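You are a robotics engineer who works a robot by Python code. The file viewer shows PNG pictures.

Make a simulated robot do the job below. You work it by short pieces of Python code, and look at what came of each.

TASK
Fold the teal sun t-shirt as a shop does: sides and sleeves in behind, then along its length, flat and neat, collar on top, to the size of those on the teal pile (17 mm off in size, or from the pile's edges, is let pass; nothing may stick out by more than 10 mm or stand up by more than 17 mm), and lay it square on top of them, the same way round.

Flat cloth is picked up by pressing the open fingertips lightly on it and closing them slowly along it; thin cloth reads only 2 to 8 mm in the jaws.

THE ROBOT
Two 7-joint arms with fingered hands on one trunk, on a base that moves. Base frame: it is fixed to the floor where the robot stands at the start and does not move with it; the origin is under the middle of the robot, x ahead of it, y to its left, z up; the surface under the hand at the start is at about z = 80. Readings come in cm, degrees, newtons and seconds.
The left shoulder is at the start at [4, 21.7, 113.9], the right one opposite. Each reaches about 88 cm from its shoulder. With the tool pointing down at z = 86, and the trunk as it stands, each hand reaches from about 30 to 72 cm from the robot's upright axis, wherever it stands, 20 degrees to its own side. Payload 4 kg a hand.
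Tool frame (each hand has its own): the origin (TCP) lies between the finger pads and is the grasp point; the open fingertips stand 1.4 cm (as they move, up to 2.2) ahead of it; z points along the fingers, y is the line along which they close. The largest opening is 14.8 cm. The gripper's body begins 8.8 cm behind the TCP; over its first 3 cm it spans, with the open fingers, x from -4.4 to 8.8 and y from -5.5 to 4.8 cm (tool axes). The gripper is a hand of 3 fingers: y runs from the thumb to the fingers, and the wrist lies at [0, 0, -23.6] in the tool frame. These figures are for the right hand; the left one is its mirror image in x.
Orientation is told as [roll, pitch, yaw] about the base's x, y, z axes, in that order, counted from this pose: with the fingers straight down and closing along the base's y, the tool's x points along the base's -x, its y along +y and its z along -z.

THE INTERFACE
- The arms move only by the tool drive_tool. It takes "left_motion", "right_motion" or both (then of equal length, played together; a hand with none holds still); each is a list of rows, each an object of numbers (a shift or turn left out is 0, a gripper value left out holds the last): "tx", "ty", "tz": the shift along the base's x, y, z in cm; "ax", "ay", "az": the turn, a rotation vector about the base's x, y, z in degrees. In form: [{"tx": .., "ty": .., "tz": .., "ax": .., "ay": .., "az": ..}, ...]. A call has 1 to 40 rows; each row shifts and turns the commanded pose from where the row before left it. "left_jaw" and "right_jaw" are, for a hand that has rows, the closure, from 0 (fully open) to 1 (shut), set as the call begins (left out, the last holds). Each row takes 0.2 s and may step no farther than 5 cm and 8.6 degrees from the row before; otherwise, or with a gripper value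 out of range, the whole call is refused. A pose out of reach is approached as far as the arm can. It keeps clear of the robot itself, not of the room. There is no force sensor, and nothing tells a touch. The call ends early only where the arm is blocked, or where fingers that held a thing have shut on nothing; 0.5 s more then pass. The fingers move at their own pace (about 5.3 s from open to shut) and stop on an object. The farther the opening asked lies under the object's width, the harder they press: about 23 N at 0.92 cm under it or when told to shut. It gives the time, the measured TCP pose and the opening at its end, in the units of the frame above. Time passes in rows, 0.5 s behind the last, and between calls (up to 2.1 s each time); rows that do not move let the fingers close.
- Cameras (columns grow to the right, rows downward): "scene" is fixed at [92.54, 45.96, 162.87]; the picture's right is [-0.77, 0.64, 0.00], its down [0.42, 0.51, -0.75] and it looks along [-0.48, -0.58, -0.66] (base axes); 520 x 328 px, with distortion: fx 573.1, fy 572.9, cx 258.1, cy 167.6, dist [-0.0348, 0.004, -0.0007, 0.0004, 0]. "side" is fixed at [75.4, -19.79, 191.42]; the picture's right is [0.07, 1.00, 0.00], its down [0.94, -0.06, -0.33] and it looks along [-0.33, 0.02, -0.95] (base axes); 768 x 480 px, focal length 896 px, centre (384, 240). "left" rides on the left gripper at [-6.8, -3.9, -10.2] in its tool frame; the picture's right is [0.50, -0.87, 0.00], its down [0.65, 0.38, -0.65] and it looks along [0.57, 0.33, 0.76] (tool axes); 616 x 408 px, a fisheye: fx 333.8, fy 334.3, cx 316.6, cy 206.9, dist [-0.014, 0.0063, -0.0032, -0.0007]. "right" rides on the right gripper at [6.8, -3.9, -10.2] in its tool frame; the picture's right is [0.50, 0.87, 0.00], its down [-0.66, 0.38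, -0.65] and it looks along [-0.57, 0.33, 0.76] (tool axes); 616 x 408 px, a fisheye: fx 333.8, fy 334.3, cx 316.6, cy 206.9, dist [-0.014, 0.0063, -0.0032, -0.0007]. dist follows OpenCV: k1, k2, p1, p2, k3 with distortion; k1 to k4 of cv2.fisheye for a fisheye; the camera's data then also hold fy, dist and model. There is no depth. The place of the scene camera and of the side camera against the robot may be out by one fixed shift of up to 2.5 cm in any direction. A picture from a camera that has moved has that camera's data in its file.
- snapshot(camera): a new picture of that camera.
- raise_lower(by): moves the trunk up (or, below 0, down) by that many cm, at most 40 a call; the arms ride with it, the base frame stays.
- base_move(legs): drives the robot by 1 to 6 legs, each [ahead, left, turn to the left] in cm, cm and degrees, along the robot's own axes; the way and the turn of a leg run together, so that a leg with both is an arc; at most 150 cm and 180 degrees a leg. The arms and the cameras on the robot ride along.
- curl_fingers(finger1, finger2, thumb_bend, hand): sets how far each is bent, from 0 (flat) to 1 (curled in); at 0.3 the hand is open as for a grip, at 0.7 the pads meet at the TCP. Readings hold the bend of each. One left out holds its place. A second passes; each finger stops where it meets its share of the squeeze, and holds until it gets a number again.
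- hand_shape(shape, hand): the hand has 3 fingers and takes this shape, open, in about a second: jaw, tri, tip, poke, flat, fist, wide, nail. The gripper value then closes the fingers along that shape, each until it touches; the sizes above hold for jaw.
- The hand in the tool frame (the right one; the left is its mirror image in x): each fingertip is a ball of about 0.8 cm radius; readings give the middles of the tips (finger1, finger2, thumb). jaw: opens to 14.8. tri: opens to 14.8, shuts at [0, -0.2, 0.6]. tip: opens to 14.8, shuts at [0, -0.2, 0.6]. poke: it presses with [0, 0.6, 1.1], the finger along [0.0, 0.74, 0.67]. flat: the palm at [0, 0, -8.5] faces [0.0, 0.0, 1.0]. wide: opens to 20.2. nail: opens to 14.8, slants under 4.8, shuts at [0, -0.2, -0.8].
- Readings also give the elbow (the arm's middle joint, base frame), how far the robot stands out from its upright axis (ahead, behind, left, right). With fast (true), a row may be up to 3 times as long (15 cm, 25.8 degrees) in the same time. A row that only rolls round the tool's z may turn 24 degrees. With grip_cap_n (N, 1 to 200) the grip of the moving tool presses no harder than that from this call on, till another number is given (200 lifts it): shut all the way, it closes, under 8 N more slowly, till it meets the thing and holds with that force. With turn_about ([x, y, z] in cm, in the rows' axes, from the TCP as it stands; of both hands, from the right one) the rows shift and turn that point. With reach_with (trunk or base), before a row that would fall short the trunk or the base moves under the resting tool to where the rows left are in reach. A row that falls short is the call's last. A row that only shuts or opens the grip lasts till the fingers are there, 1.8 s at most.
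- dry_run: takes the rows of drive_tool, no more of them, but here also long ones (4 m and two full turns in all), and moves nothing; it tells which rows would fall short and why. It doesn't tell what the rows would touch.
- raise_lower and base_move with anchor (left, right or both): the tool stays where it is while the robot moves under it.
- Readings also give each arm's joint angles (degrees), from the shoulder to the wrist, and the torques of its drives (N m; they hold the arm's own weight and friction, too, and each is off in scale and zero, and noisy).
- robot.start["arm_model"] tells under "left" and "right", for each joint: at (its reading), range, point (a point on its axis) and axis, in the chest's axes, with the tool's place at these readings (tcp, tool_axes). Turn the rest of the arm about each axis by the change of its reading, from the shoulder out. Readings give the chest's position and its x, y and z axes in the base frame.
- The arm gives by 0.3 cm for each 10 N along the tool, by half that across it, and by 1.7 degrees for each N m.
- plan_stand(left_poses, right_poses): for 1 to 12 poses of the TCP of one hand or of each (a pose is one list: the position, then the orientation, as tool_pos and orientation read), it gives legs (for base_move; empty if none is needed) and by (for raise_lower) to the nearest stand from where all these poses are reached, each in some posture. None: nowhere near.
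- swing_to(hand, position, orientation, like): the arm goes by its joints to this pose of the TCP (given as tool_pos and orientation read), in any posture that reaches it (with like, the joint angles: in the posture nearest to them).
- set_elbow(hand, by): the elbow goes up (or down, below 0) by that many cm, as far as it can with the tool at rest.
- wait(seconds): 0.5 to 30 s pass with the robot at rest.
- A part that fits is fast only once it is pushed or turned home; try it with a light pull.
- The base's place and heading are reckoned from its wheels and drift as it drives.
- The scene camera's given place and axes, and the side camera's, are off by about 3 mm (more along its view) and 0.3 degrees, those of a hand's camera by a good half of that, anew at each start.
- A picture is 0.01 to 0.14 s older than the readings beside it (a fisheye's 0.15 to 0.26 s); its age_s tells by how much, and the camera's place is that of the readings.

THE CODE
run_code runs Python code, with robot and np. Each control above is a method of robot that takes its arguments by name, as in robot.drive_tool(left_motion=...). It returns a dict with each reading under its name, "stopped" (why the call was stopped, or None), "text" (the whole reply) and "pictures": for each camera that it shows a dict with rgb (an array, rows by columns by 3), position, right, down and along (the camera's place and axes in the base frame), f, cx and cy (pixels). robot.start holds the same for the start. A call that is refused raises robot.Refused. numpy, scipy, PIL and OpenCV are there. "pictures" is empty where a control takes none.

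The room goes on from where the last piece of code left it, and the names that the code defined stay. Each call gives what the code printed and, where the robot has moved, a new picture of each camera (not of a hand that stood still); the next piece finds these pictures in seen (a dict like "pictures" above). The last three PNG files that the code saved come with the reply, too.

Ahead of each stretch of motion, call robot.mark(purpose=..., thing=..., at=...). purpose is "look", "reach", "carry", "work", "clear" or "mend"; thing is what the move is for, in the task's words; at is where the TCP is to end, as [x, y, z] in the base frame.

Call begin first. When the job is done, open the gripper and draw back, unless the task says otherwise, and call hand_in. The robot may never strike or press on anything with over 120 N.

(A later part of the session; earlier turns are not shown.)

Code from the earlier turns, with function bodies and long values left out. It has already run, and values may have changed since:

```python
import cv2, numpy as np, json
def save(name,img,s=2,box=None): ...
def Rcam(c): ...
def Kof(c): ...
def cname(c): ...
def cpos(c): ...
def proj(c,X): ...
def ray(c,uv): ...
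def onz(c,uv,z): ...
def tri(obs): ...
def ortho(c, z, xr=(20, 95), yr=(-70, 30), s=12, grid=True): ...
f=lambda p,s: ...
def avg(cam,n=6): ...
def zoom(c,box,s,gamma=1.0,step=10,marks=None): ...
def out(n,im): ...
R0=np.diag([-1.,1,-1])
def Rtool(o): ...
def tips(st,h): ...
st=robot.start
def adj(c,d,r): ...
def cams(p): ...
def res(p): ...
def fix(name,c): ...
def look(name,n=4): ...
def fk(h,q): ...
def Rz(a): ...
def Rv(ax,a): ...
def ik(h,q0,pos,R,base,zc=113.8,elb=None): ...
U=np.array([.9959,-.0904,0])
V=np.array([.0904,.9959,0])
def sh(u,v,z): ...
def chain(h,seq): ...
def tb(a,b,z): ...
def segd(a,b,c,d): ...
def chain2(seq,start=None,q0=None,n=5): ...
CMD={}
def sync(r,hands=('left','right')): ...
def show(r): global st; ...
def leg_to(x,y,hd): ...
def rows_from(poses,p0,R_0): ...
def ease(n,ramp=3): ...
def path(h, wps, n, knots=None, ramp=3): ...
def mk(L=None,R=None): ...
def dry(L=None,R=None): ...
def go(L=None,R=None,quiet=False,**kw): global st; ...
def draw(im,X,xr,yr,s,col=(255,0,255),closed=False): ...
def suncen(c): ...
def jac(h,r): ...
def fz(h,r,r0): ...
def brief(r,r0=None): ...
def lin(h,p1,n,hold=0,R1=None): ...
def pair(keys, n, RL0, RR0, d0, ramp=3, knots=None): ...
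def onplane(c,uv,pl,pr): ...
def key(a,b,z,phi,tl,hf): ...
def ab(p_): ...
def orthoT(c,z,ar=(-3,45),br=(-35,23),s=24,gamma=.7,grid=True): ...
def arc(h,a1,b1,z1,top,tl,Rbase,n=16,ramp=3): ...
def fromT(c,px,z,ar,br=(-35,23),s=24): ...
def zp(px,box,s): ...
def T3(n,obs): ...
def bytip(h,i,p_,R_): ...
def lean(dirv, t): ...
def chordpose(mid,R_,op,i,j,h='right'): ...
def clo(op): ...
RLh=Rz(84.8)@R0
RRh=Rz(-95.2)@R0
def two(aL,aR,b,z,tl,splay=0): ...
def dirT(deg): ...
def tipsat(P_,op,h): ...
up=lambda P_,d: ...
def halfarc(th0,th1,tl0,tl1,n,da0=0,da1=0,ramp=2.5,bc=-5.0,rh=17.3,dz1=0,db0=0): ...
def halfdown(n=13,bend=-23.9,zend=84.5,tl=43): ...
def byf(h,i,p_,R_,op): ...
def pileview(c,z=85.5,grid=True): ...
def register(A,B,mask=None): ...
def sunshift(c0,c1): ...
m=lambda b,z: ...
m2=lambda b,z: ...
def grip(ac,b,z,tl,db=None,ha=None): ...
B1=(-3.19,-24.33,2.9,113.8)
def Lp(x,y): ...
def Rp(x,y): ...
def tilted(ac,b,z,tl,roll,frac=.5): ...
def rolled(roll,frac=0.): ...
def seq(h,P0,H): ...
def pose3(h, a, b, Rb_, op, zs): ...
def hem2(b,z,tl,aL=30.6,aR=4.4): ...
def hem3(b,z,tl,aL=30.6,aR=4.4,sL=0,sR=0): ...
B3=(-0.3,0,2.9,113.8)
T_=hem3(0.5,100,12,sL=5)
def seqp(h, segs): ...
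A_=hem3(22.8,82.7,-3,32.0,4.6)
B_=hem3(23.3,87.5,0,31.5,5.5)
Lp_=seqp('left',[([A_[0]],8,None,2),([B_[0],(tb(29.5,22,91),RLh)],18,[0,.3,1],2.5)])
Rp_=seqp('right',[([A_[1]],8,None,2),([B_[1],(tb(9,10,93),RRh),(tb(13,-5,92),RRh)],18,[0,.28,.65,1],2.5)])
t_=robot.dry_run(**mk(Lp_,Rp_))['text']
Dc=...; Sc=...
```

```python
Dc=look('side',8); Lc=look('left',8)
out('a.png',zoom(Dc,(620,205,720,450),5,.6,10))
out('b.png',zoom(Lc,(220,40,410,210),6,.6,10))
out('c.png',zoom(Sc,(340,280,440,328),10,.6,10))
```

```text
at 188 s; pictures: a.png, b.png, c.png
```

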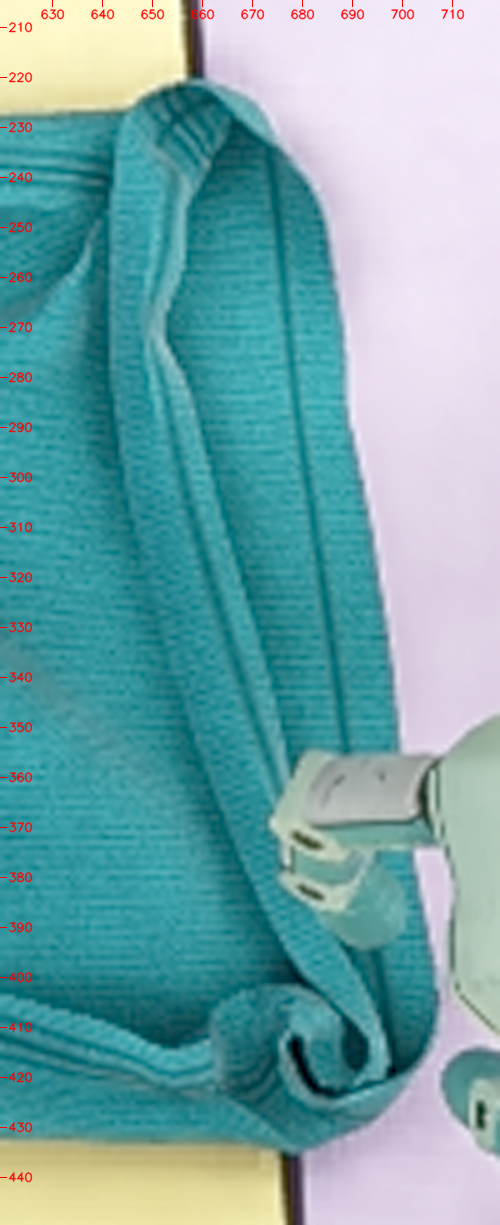

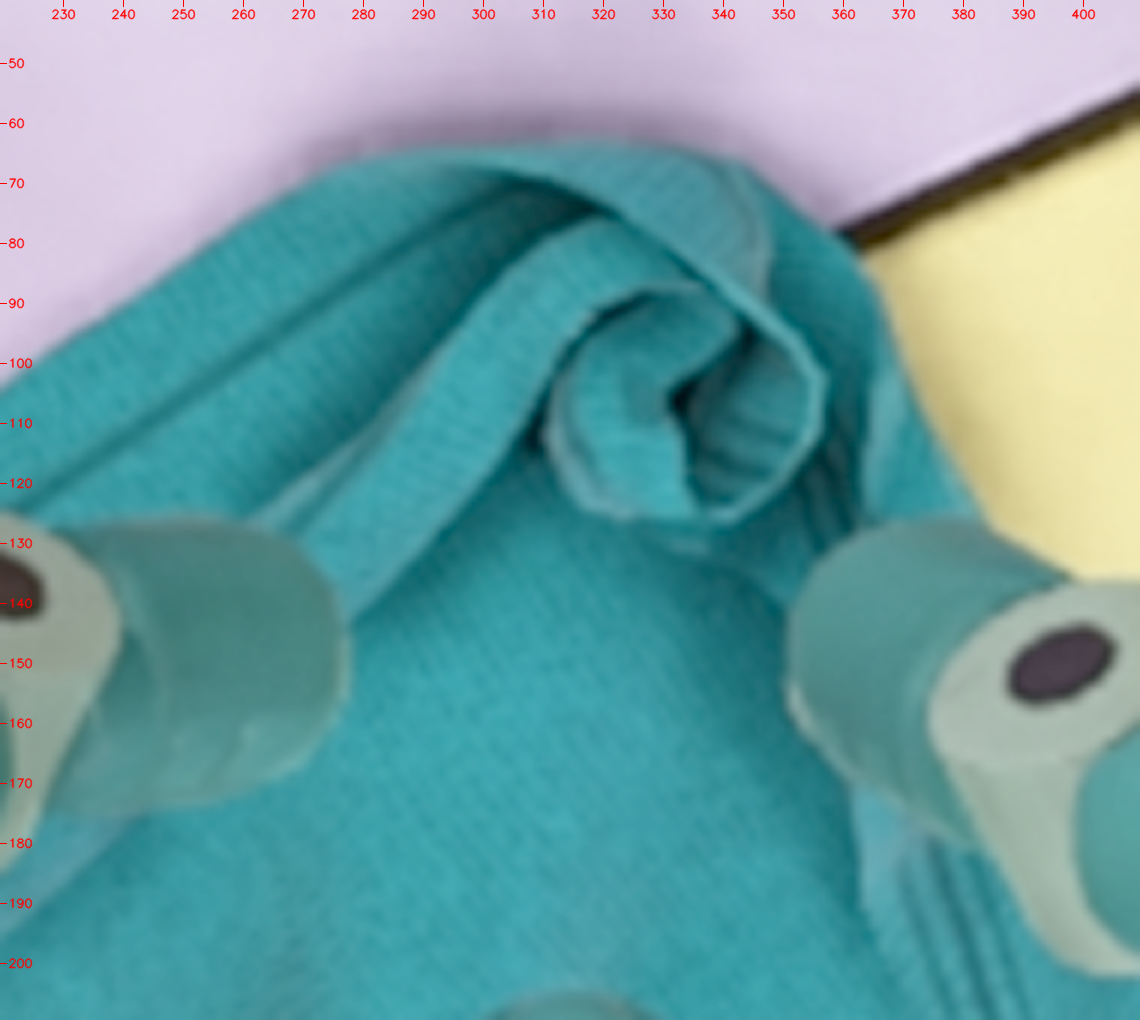

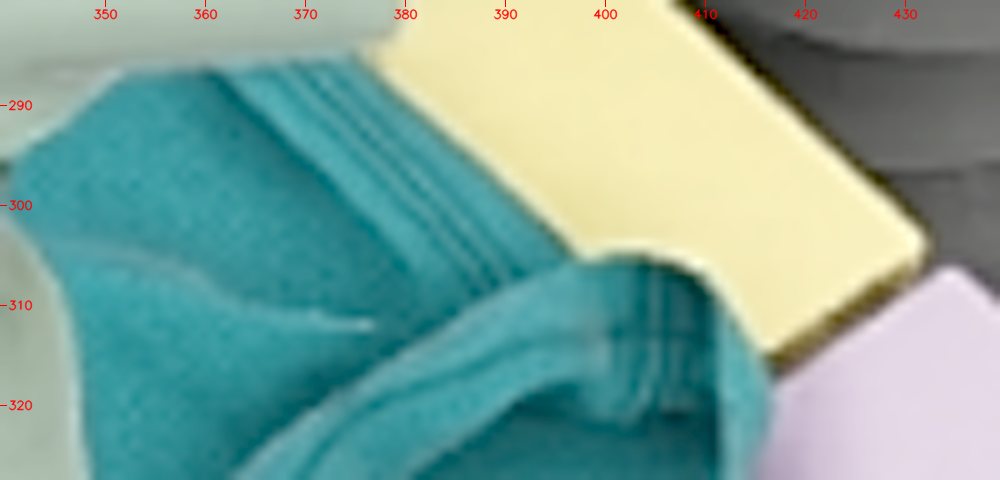

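```python
RLs=Rz(-5.2)@R0
Pn=pose3('right',20.4,-13.8,RRh,3.5,[80.88,80.76,80.76]); Pn2=(Pn[0]-9*V-1.0*U,Pn[1])
Ps=pose3('left',18.3,11.0,RLs,14.8,[81.75,81.75,83.2]); Ps2=(Ps[0]+5*V-0.5*U,Ps[1])
print(tipsat(Pn,3.5,'right'),tipsat(Ps,14.8,'left'))
Bn=list(st['robot x, y, heading'])+[113.8]
chain2([('dn',Ps,Pn,Bn),('drag',Ps2,Pn2,Bn)])
Lp_=path('left',[up(Ps,5),Ps],22,[0,.72,1],2.5); Rp_=path('right',[up(Pn,3),Pn],22,[0,.65,1],2.5)
t_=robot.dry_run(**mk(Lp_,Rp_))['text']; print(t_[:500])
if t_.startswith('every row'):
    robot.mark(purpose='mend',thing='teal sun t-shirt: turned-up hem',at=list(map(float,Ps[0])))
    r0=st
    r=go(Lp_,Rp_,quiet=True,left_jaw=0); brief(r,r0)
    for h in('left','right'): print(np.array([ab(p_) for p_ in tips(r,h)]))
    Dc=look('side'); out('b.png',zoom(Dc,(330,190,768,470),2.8,.6,20,marks=np.r_[tips(r,'left'),tips(r,'right')]))
```

```text
[[ 21.67 -11.59  80.88]
 [ 21.67 -16.01  80.76]
 [ 17.85 -13.8   80.76]] [[25.4  15.07 81.75]
 [11.2  15.07 81.75]
 [18.3   2.86 83.2 ]]
dn    left   [  96.   22. -113.   96. -103.   74.  -48.] err 0.0/0.0 elb [ 37.  35. 116.] reach 48.0 gap 26/26
dn    right  [  95.   37. -115.  105. -114.   78. -126.] err 0.0/0.0 elb [ 37. -39. 116.] reach 44.3 gap 26/26
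drag  left   [  96.   29. -114.   98. -104.   74.  -53.] err 0.0/0.0 elb [ 35.  39. 116.] reach 47.2 gap 40/29
drag  right  [  96.   51. -117.  110. -116.   78. -135.] err 0.0/0.0 elb [ 31. -46. 116.] reach 42.5 gap 40/29
every row is in reach
left fingertips at the last pose, as now bent (base frame): [[50.8, 10.6, 82.1], [46.4, 10.9, 82.1], [48.3, 7.0, 82.5]]
right fingertips at the last pose, as now bent (base frame): [[49.9, -13.3, 80.8], [49.5, -17.7, 80.7], [45.9, -15.1, 80.7]]
  left [48.48, 9.62, 82.82] cmd z 82.83 [-6.6, 0.0, -5.1] open 14.78 tipz [0.57 0.66 0.55] F [1.44 0.14 0.59]
  right [48.41, -15.38, 81.69] cmd z 81.40 [1.0, 1.6, -95.0] open 3.6 tipz [0.64 0.64 0.63] F [1.54 0.34 4.32]
[[25.24 15.3  81.79]
 [11.09 15.28 81.7 ]
 [18.16  3.17 83.21]]
[[ 21.69 -11.39  81.13]
 [ 21.69 -15.76  81.01]
 [ 17.92 -13.49  81.02]]
at 193 s; pictures: scene, right, left, side, b.png
```

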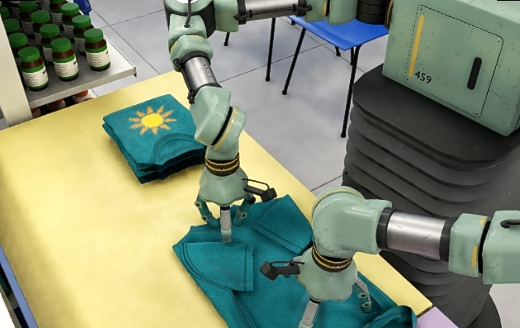

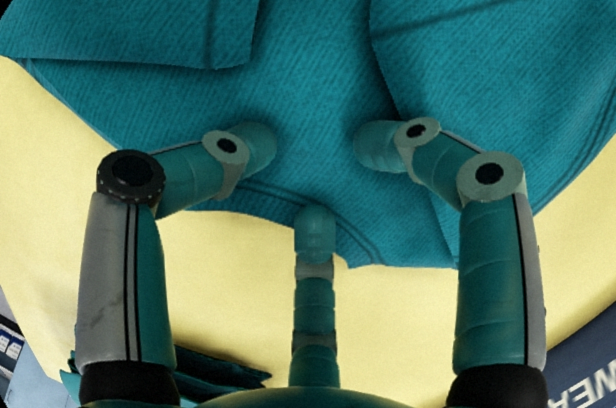

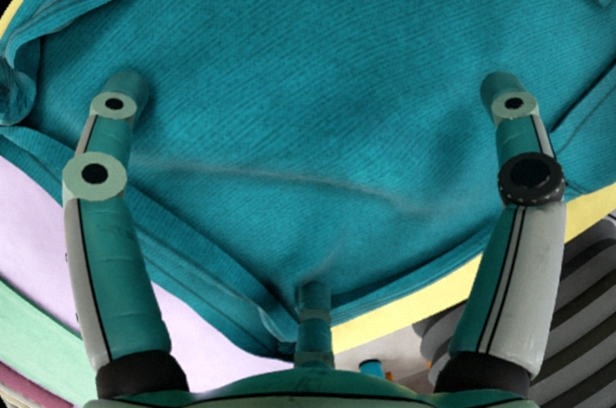

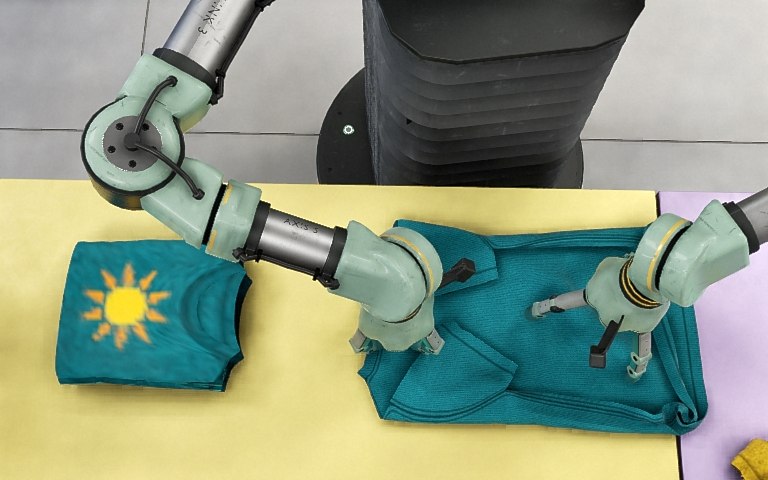

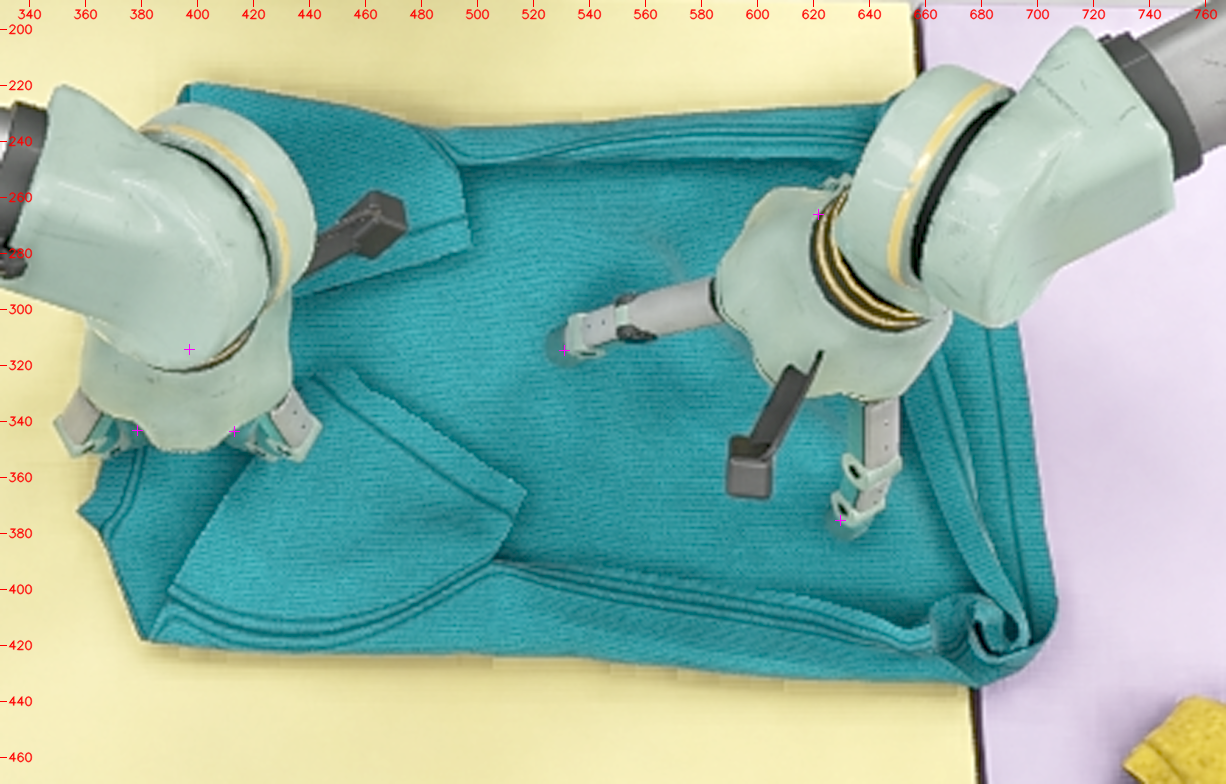

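```python
robot.mark(purpose='mend',thing='teal sun t-shirt: stroke the hem flat and draw the shirt back onto the table',at=list(map(float,Pn2[0])))
r=go(path('left',[Ps2],16),path('right',[Pn2],16),quiet=True); brief(r,r0)
Sc=look('scene'); Dc=look('side'); Lc=look('left'); Rc=look('right')
out('a.png',zoom(Sc,(130,130,440,328),3.8,.6,10))
out('b.png',orthoT(Dc,80.5,(-3,38),(-30,24),22))
out('c.png',zoom(Lc,(0,0,616,408),1.9,.6,20))
```

```text
left [48.46, 14.63, 82.79] cmd z 82.83 [-6.6, 0.0, -5.1] open 14.78 tipz [0.57 0.66 0.55] F [2.24 0.67 0.29]
  right [46.61, -24.03, 81.73] cmd z 81.40 [0.9, 1.8, -95.0] open 3.47 tipz [0.61 0.64 0.63] F [3.12 2.75 7.57]
at 197 s; pictures: scene, right, left, side, a.png, b.png, c.png
```

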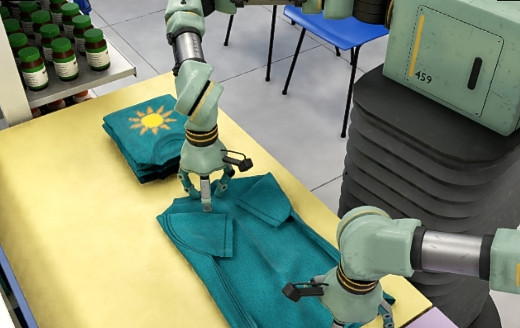

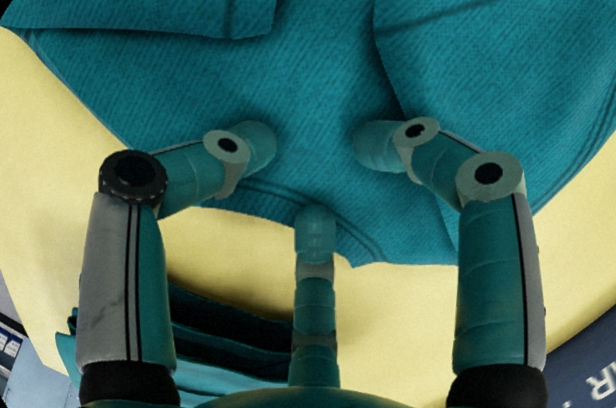

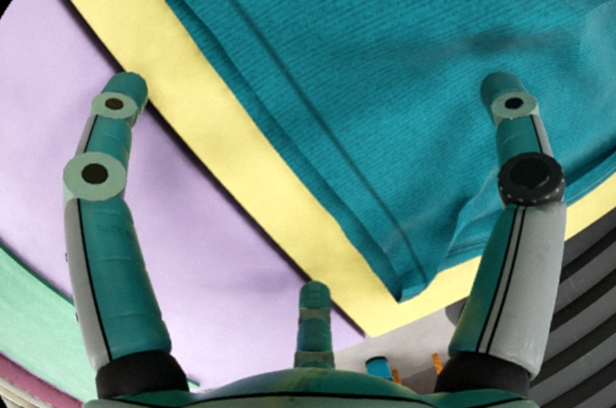

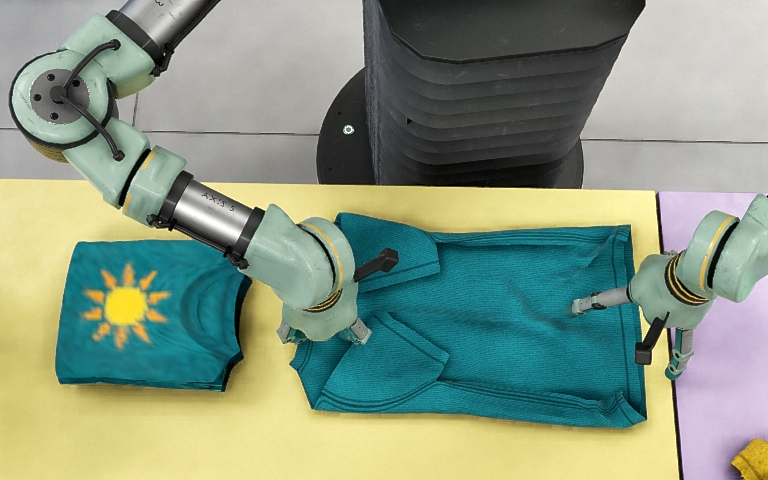

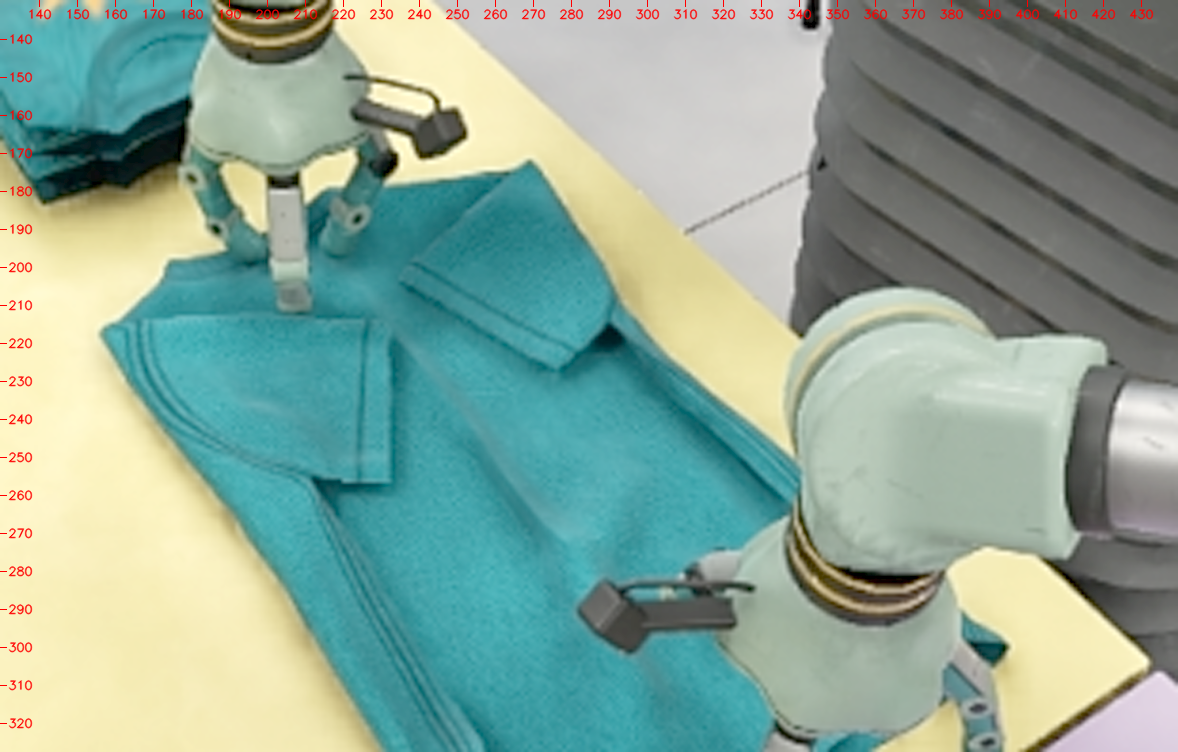

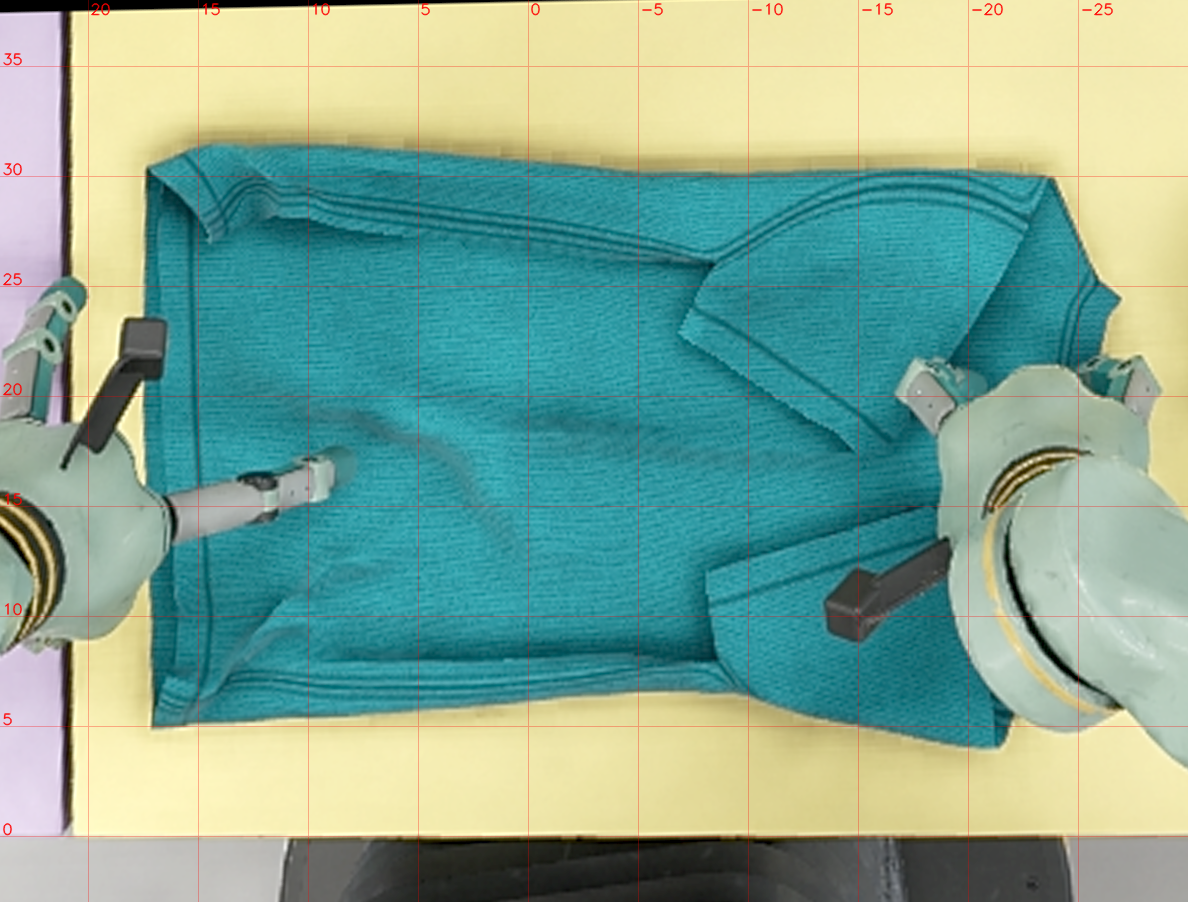

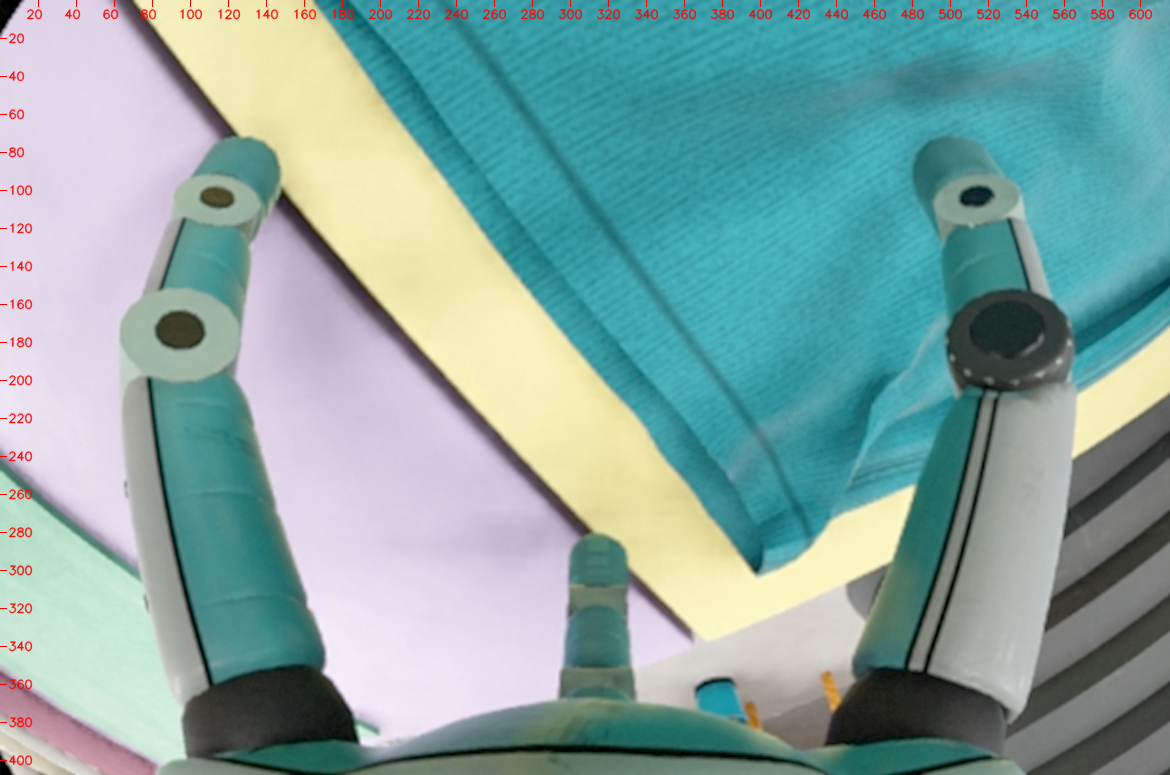

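```python
Sc=look('scene',10); Dc=look('side',8); Rc=look('right',8)
out('a.png',zoom(Sc,(190,165,310,270),9,.6,10))
out('b.png',zoom(Dc,(330,205,470,400),6,.6,10))
out('c.png',zoom(Rc,(120,0,500,160),3.2,.55,20))
```

```text
at 197 s; pictures: a.png, b.png, c.png
```

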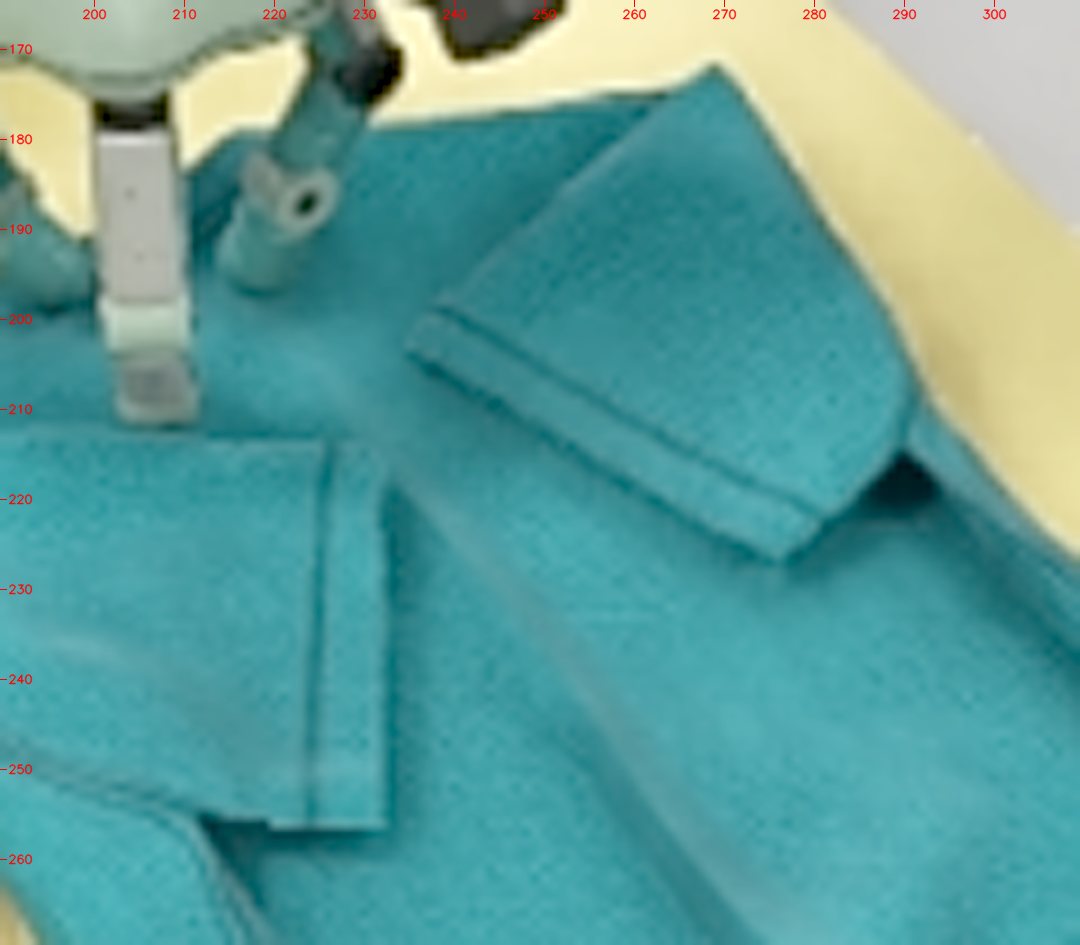

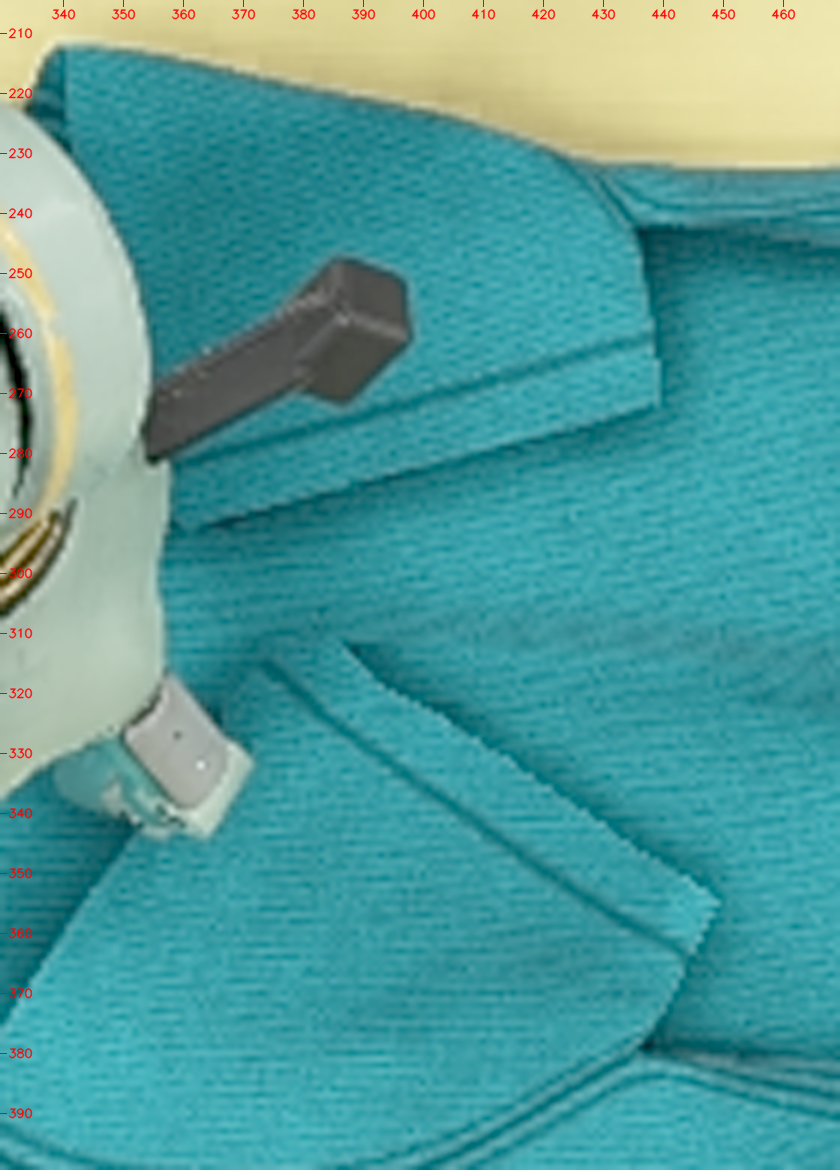

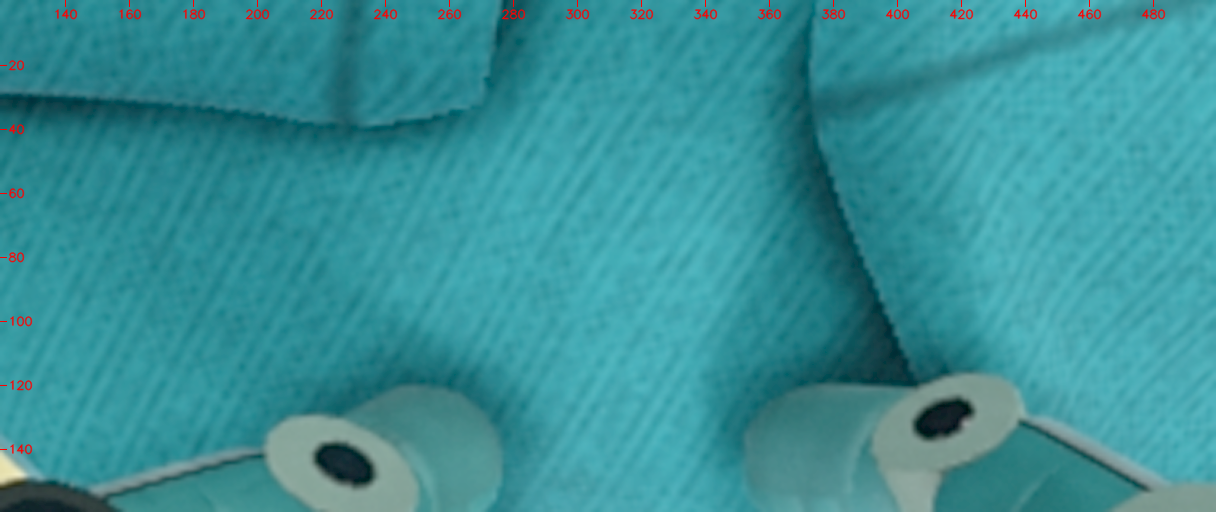

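```python
s_=lambda x,y: zp((x,y),(190,165),9); d_=lambda x,y: zp((x,y),(330,205),6); r_=lambda x,y: zp((x,y),(120,0),3.2)
T3('near top corner',[(Sc,s_(405,352)),(Dc,d_(190,530)),(Rc,r_(485,103))])
T3('near top corner SD',[(Sc,s_(405,352)),(Dc,d_(190,530))])
T3('near bottom corner',[(Sc,s_(782,560)),(Dc,d_(661,403))])
T3('near armpit',[(Sc,s_(905,450)),(Dc,d_(638,228))])
T3('near fold corner',[(Sc,s_(718,65)),(Dc,d_(64,45))])
T3('far bottom corner',[(Sc,s_(388,828)),(Dc,d_(722,902))])
T3('far armpit',[(Sc,s_(200,817)),(Dc,d_(638,1048))])
T3('far stitch top',[(Sc,s_(328,443)),(Dc,d_(258,657)),(Rc,r_(815,105))])
T3('far stitch top SD',[(Sc,s_(328,443)),(Dc,d_(258,657))])
T3('far cuff kink',[(Sc,s_(388,480)),(Dc,d_(345,643))])
T3('far neck tip',[(Sc,(173,198.3)),(Dc,proj(Dc,tb(24.4,-26.9,80.5)))])
```

```text
near top corner [ 15.27 -18.09  80.99] [0.05, 0.12, 0.11]
near top corner SD [ 15.16 -18.16  80.84] [0.04, 0.04]
near bottom corner [12.13 -8.09 81.14] [0.03, 0.03]
near armpit [ 8.44 -8.64 81.89] [0.01, 0.01]
near fold corner [  4.48 -21.2   81.76] [0.02, 0.02]
far bottom corner [22.92 -6.8  80.92] [0.03, 0.03]
far armpit [26.2  -8.6  81.73] [0.01, 0.01]
far stitch top [ 18.14 -16.51  81.18] [0.12, 0.2, 0.12]
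far stitch top SD [ 18.03 -16.65  80.94] [0.12, 0.12]
far cuff kink [ 17.69 -14.81  81.15] [0.08, 0.08]
far neck tip [ 24.44 -26.92  80.38] [0.06, 0.06]
at 197 s; pictures: none, as the robot has not moved
```

```python
Pc=pose3('right',19.7,-14.0,RRh,4.0,[81.45,81.45,81.35]); print(tipsat(Pc,4,'right'))
HL=(tb(27.8,13.5,87),RLs)
Lp_=path('left',[up(CMD['left'],3.5),HL],20,[0,.25,1],2.5)
Rp_=path('right',[up(CMD['right'],3),up(Pc,4)],20,[0,.3,1],2.5)
t_=robot.dry_run(**mk(Lp_,Rp_))['text']; print(t_[:100])
if t_.startswith('every row'):
    robot.mark(purpose='reach',thing='teal sun t-shirt: far cuff and far hem corner',at=list(map(float,Pc[0])))
    r=go(Lp_,Rp_,quiet=True,left_jaw=clo(3.0),right_jaw=clo(4.0)); brief(r)
    Sc=look('scene'); Dc=look('side'); Lc2=look('left'); Rc=look('right')
    out('a.png',zoom(Lc2,(150,20,480,260),3.5,.55,20))
    out('b.png',zoom(Dc,(560,340,700,450),7,.6,10))
    out('c.png',orthoT(Rc,81,(8,32),(-26,-2),36))
```

```text
[[ 21.1  -11.58  81.45]
 [ 21.1  -16.42  81.45]
 [ 16.9  -14.    81.35]]
every row is in reach
left fingertips at the last pose, as now bent (base frame): [[65.7, 14.6, 86.4
  left [58.22, 11.1, 86.96] cmd z 87.00 [-0.1, 0.0, -5.1] open 3.0 tipz [0.66 0.63 0.62] F 
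  right [47.65, -15.56, 85.91] cmd z 86.02 [1.4, -0.1, -95.1] open 3.85 tipz [0.53 0.63 0.59] F
at 201 s; pictures: scene, right, left, side, a.png, b.png, c.png
```

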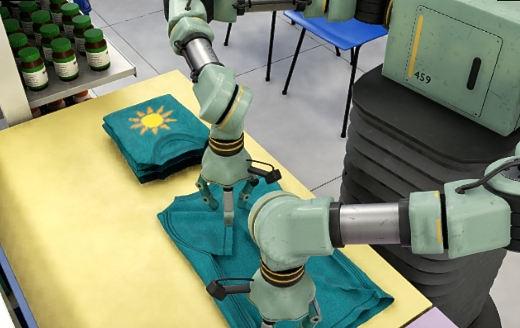

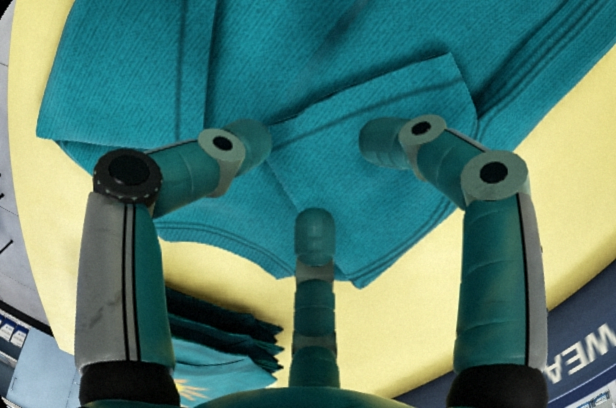

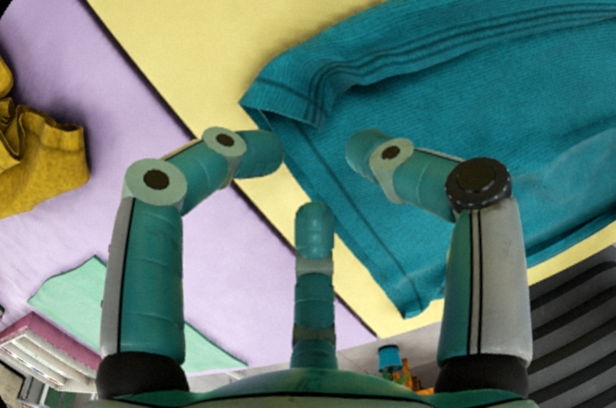

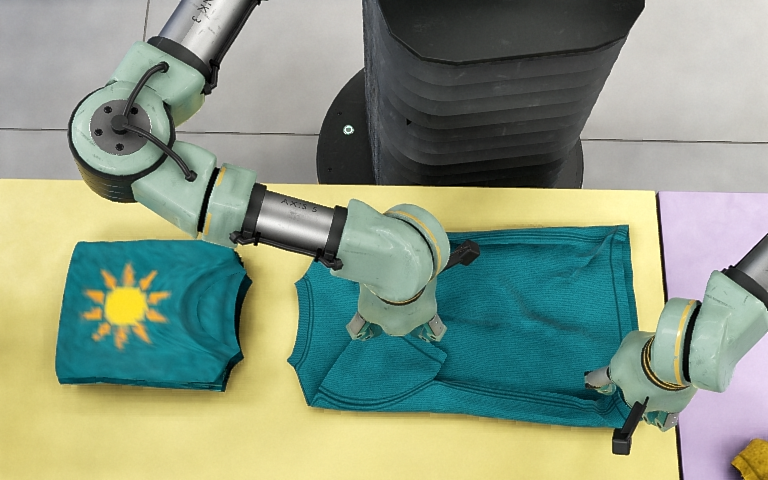

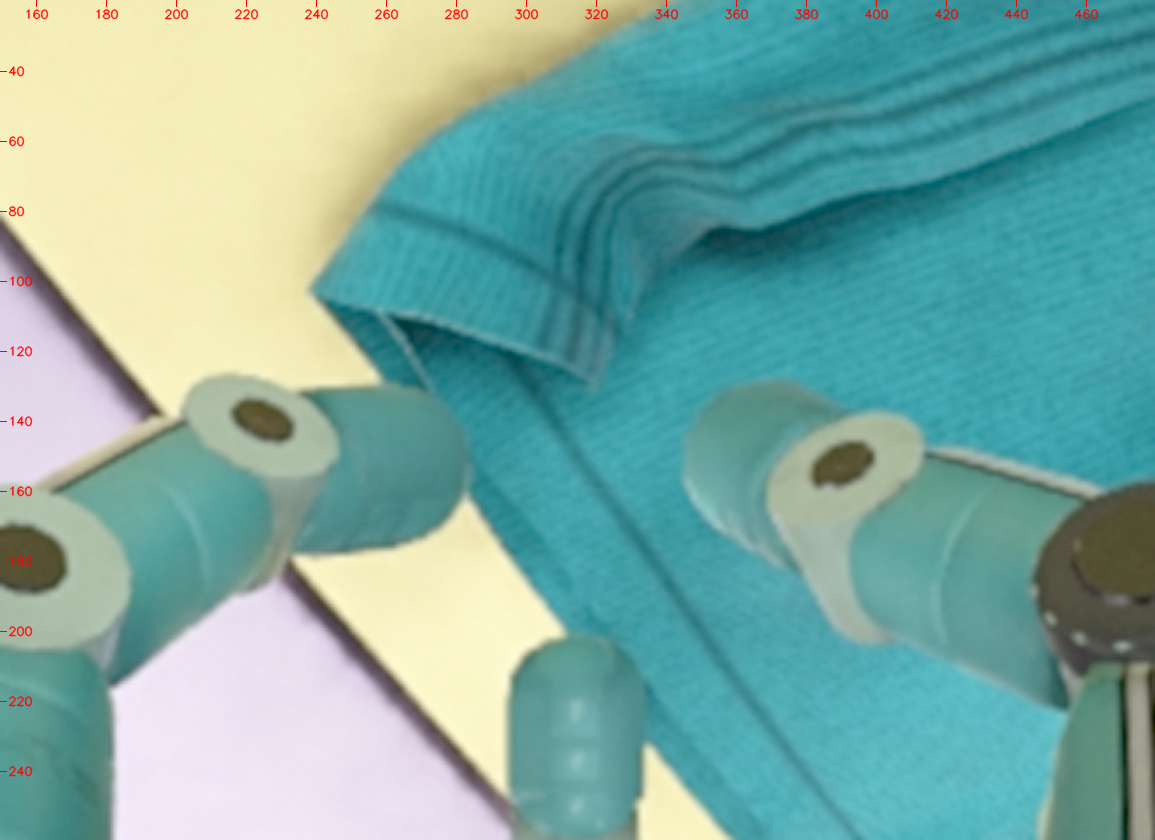

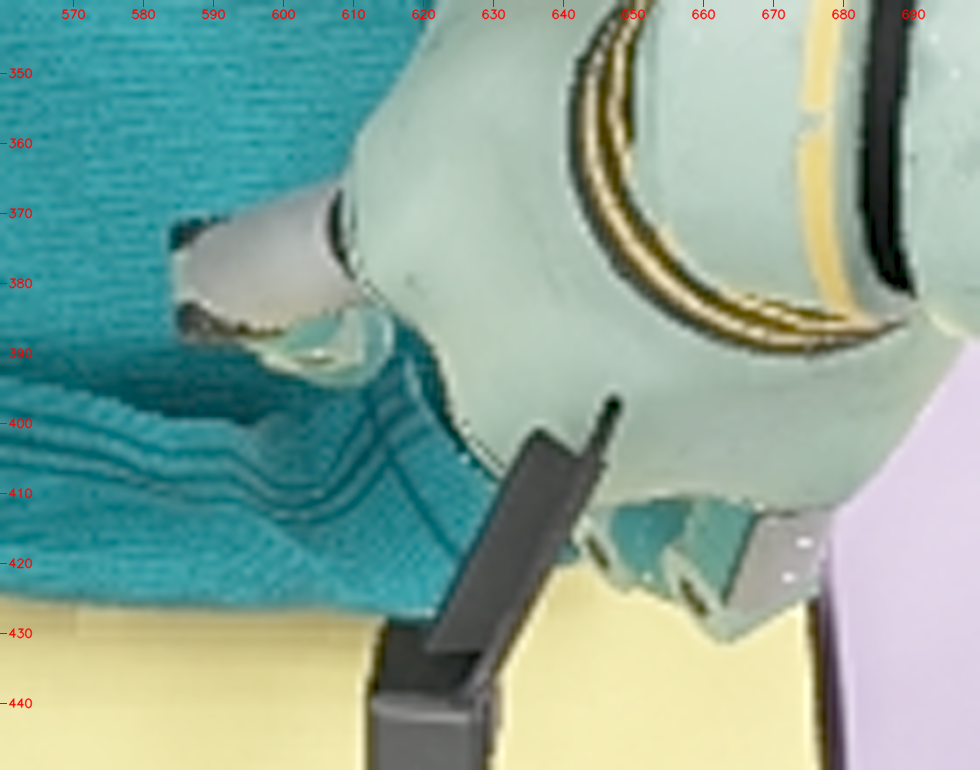

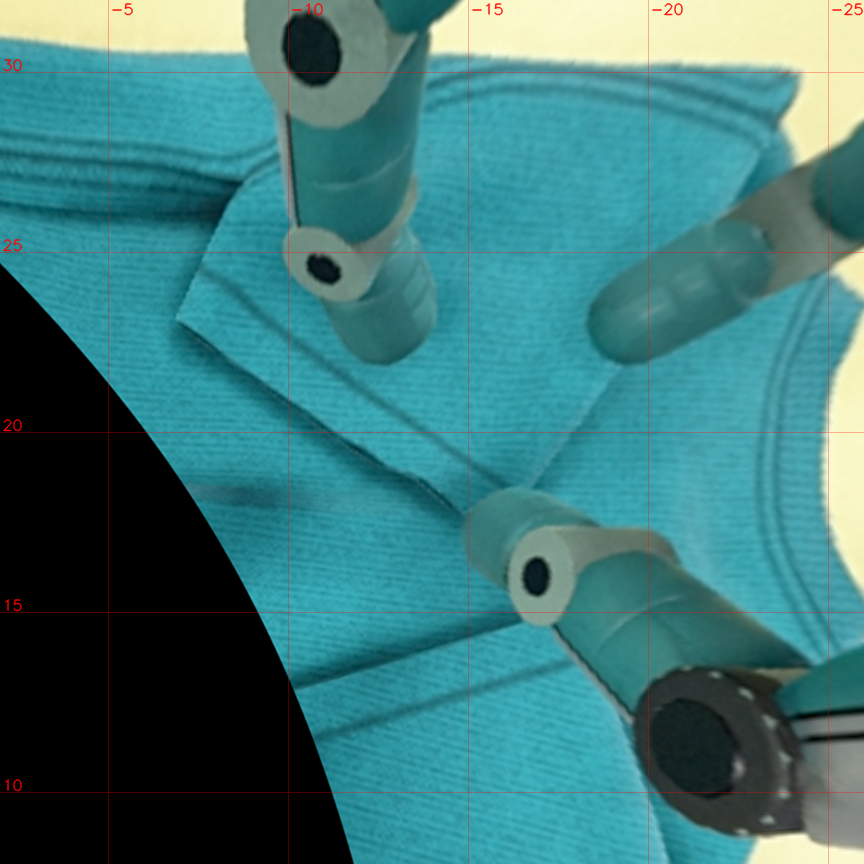

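```python
l_=lambda x,y: zp((x,y),(150,20),3.5); d_=lambda x,y: zp((x,y),(560,340),7)
T3('seam x stitch',[(Lc2,l_(577,295)),(Dc,d_(385,438))])
T3('seam bend',[(Lc2,l_(645,165)),(Dc,d_(300,508))])
T3('edge dip',[(Lc2,l_(705,232)),(Dc,d_(250,425))])
T3('fold corner',[(Lc2,l_(312,290)),(Dc,d_(577,548))])
for z in (80.8,81.3,81.8): print(z,ab(onz(Lc2,l_(597,387),z)),ab(onz(Lc2,l_(577,295),z)))
print('table edge by left cam',ab(onz(Lc2,(200,146),80)),ab(onz(Lc2,(376,338),80)))
```

```text
seam x stitch [28.41 13.42 80.75] [0.08, 0.08]
seam bend [30.   11.43 82.16] [0.21, 0.21]
edge dip [28.14 11.24 80.13] [0.04, 0.04]
fold corner [30.21 17.21 79.48] [0.18, 0.18]
80.8 [26.91 13.86 80.8 ] [28.45 13.33 80.8 ]
81.3 [27.14 13.73 81.3 ] [28.63 13.22 81.3 ]
81.8 [27.37 13.61 81.8 ] [28.81 13.11 81.8 ]
table edge by left cam [29.5  20.95 80.  ] [ 0.86 21.22 80.  ]
at 201 s; pictures: none, as the robot has not moved
```

```python
Ph=pose3('left',28.4,12.9,RLs,3.0,[81.55,81.4,81.55]); print(tipsat(Ph,3,'left'))
Pc=pose3('right',19.7,-14.2,RRh,4.0,[81.42,81.42,81.32])
r0=st
robot.mark(purpose='reach',thing='teal sun t-shirt: far cuff and far hem corner',at=list(map(float,Pc[0])))
r=go(path('left',[Ph],8,ramp=2.5),path('right',[Pc],8,ramp=2.5),quiet=True); brief(r,r0)
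for h in('left','right'): print(np.array([ab(p_) for p_ in tips(r,h)]))
Lc2=look('left'); Rc=look('right')
out('a.png',np.vstack([zoom(Lc2,(170,40,470,250),3.4,.55,20),zoom(Rc,(170,40,470,250),3.4,.55,20)]))
```

```text
[[30.39 14.05 81.55]
 [26.41 14.05 81.4 ]
 [28.4  10.6  81.55]]
  left [58.79, 10.47, 82.12] cmd z 82.10 [-1.1, -2.1, -5.1] open 3.0 tipz [0.66 0.63 0.62] F [-0.07  0.08 -0.42]
  right [47.63, -15.72, 81.93] cmd z 81.99 [1.5, 0.0, -95.0] open 3.86 tipz [0.69 0.63 0.59] F [0.22 1.31 0.3 ]
[[30.32 14.16 81.51]
 [26.35 14.18 81.39]
 [28.42 10.84 81.54]]
[[ 20.93 -11.65  81.27]
 [ 20.98 -16.44  81.34]
 [ 16.94 -13.96  81.27]]
at 204 s; pictures: scene, right, left, side, a.png
```

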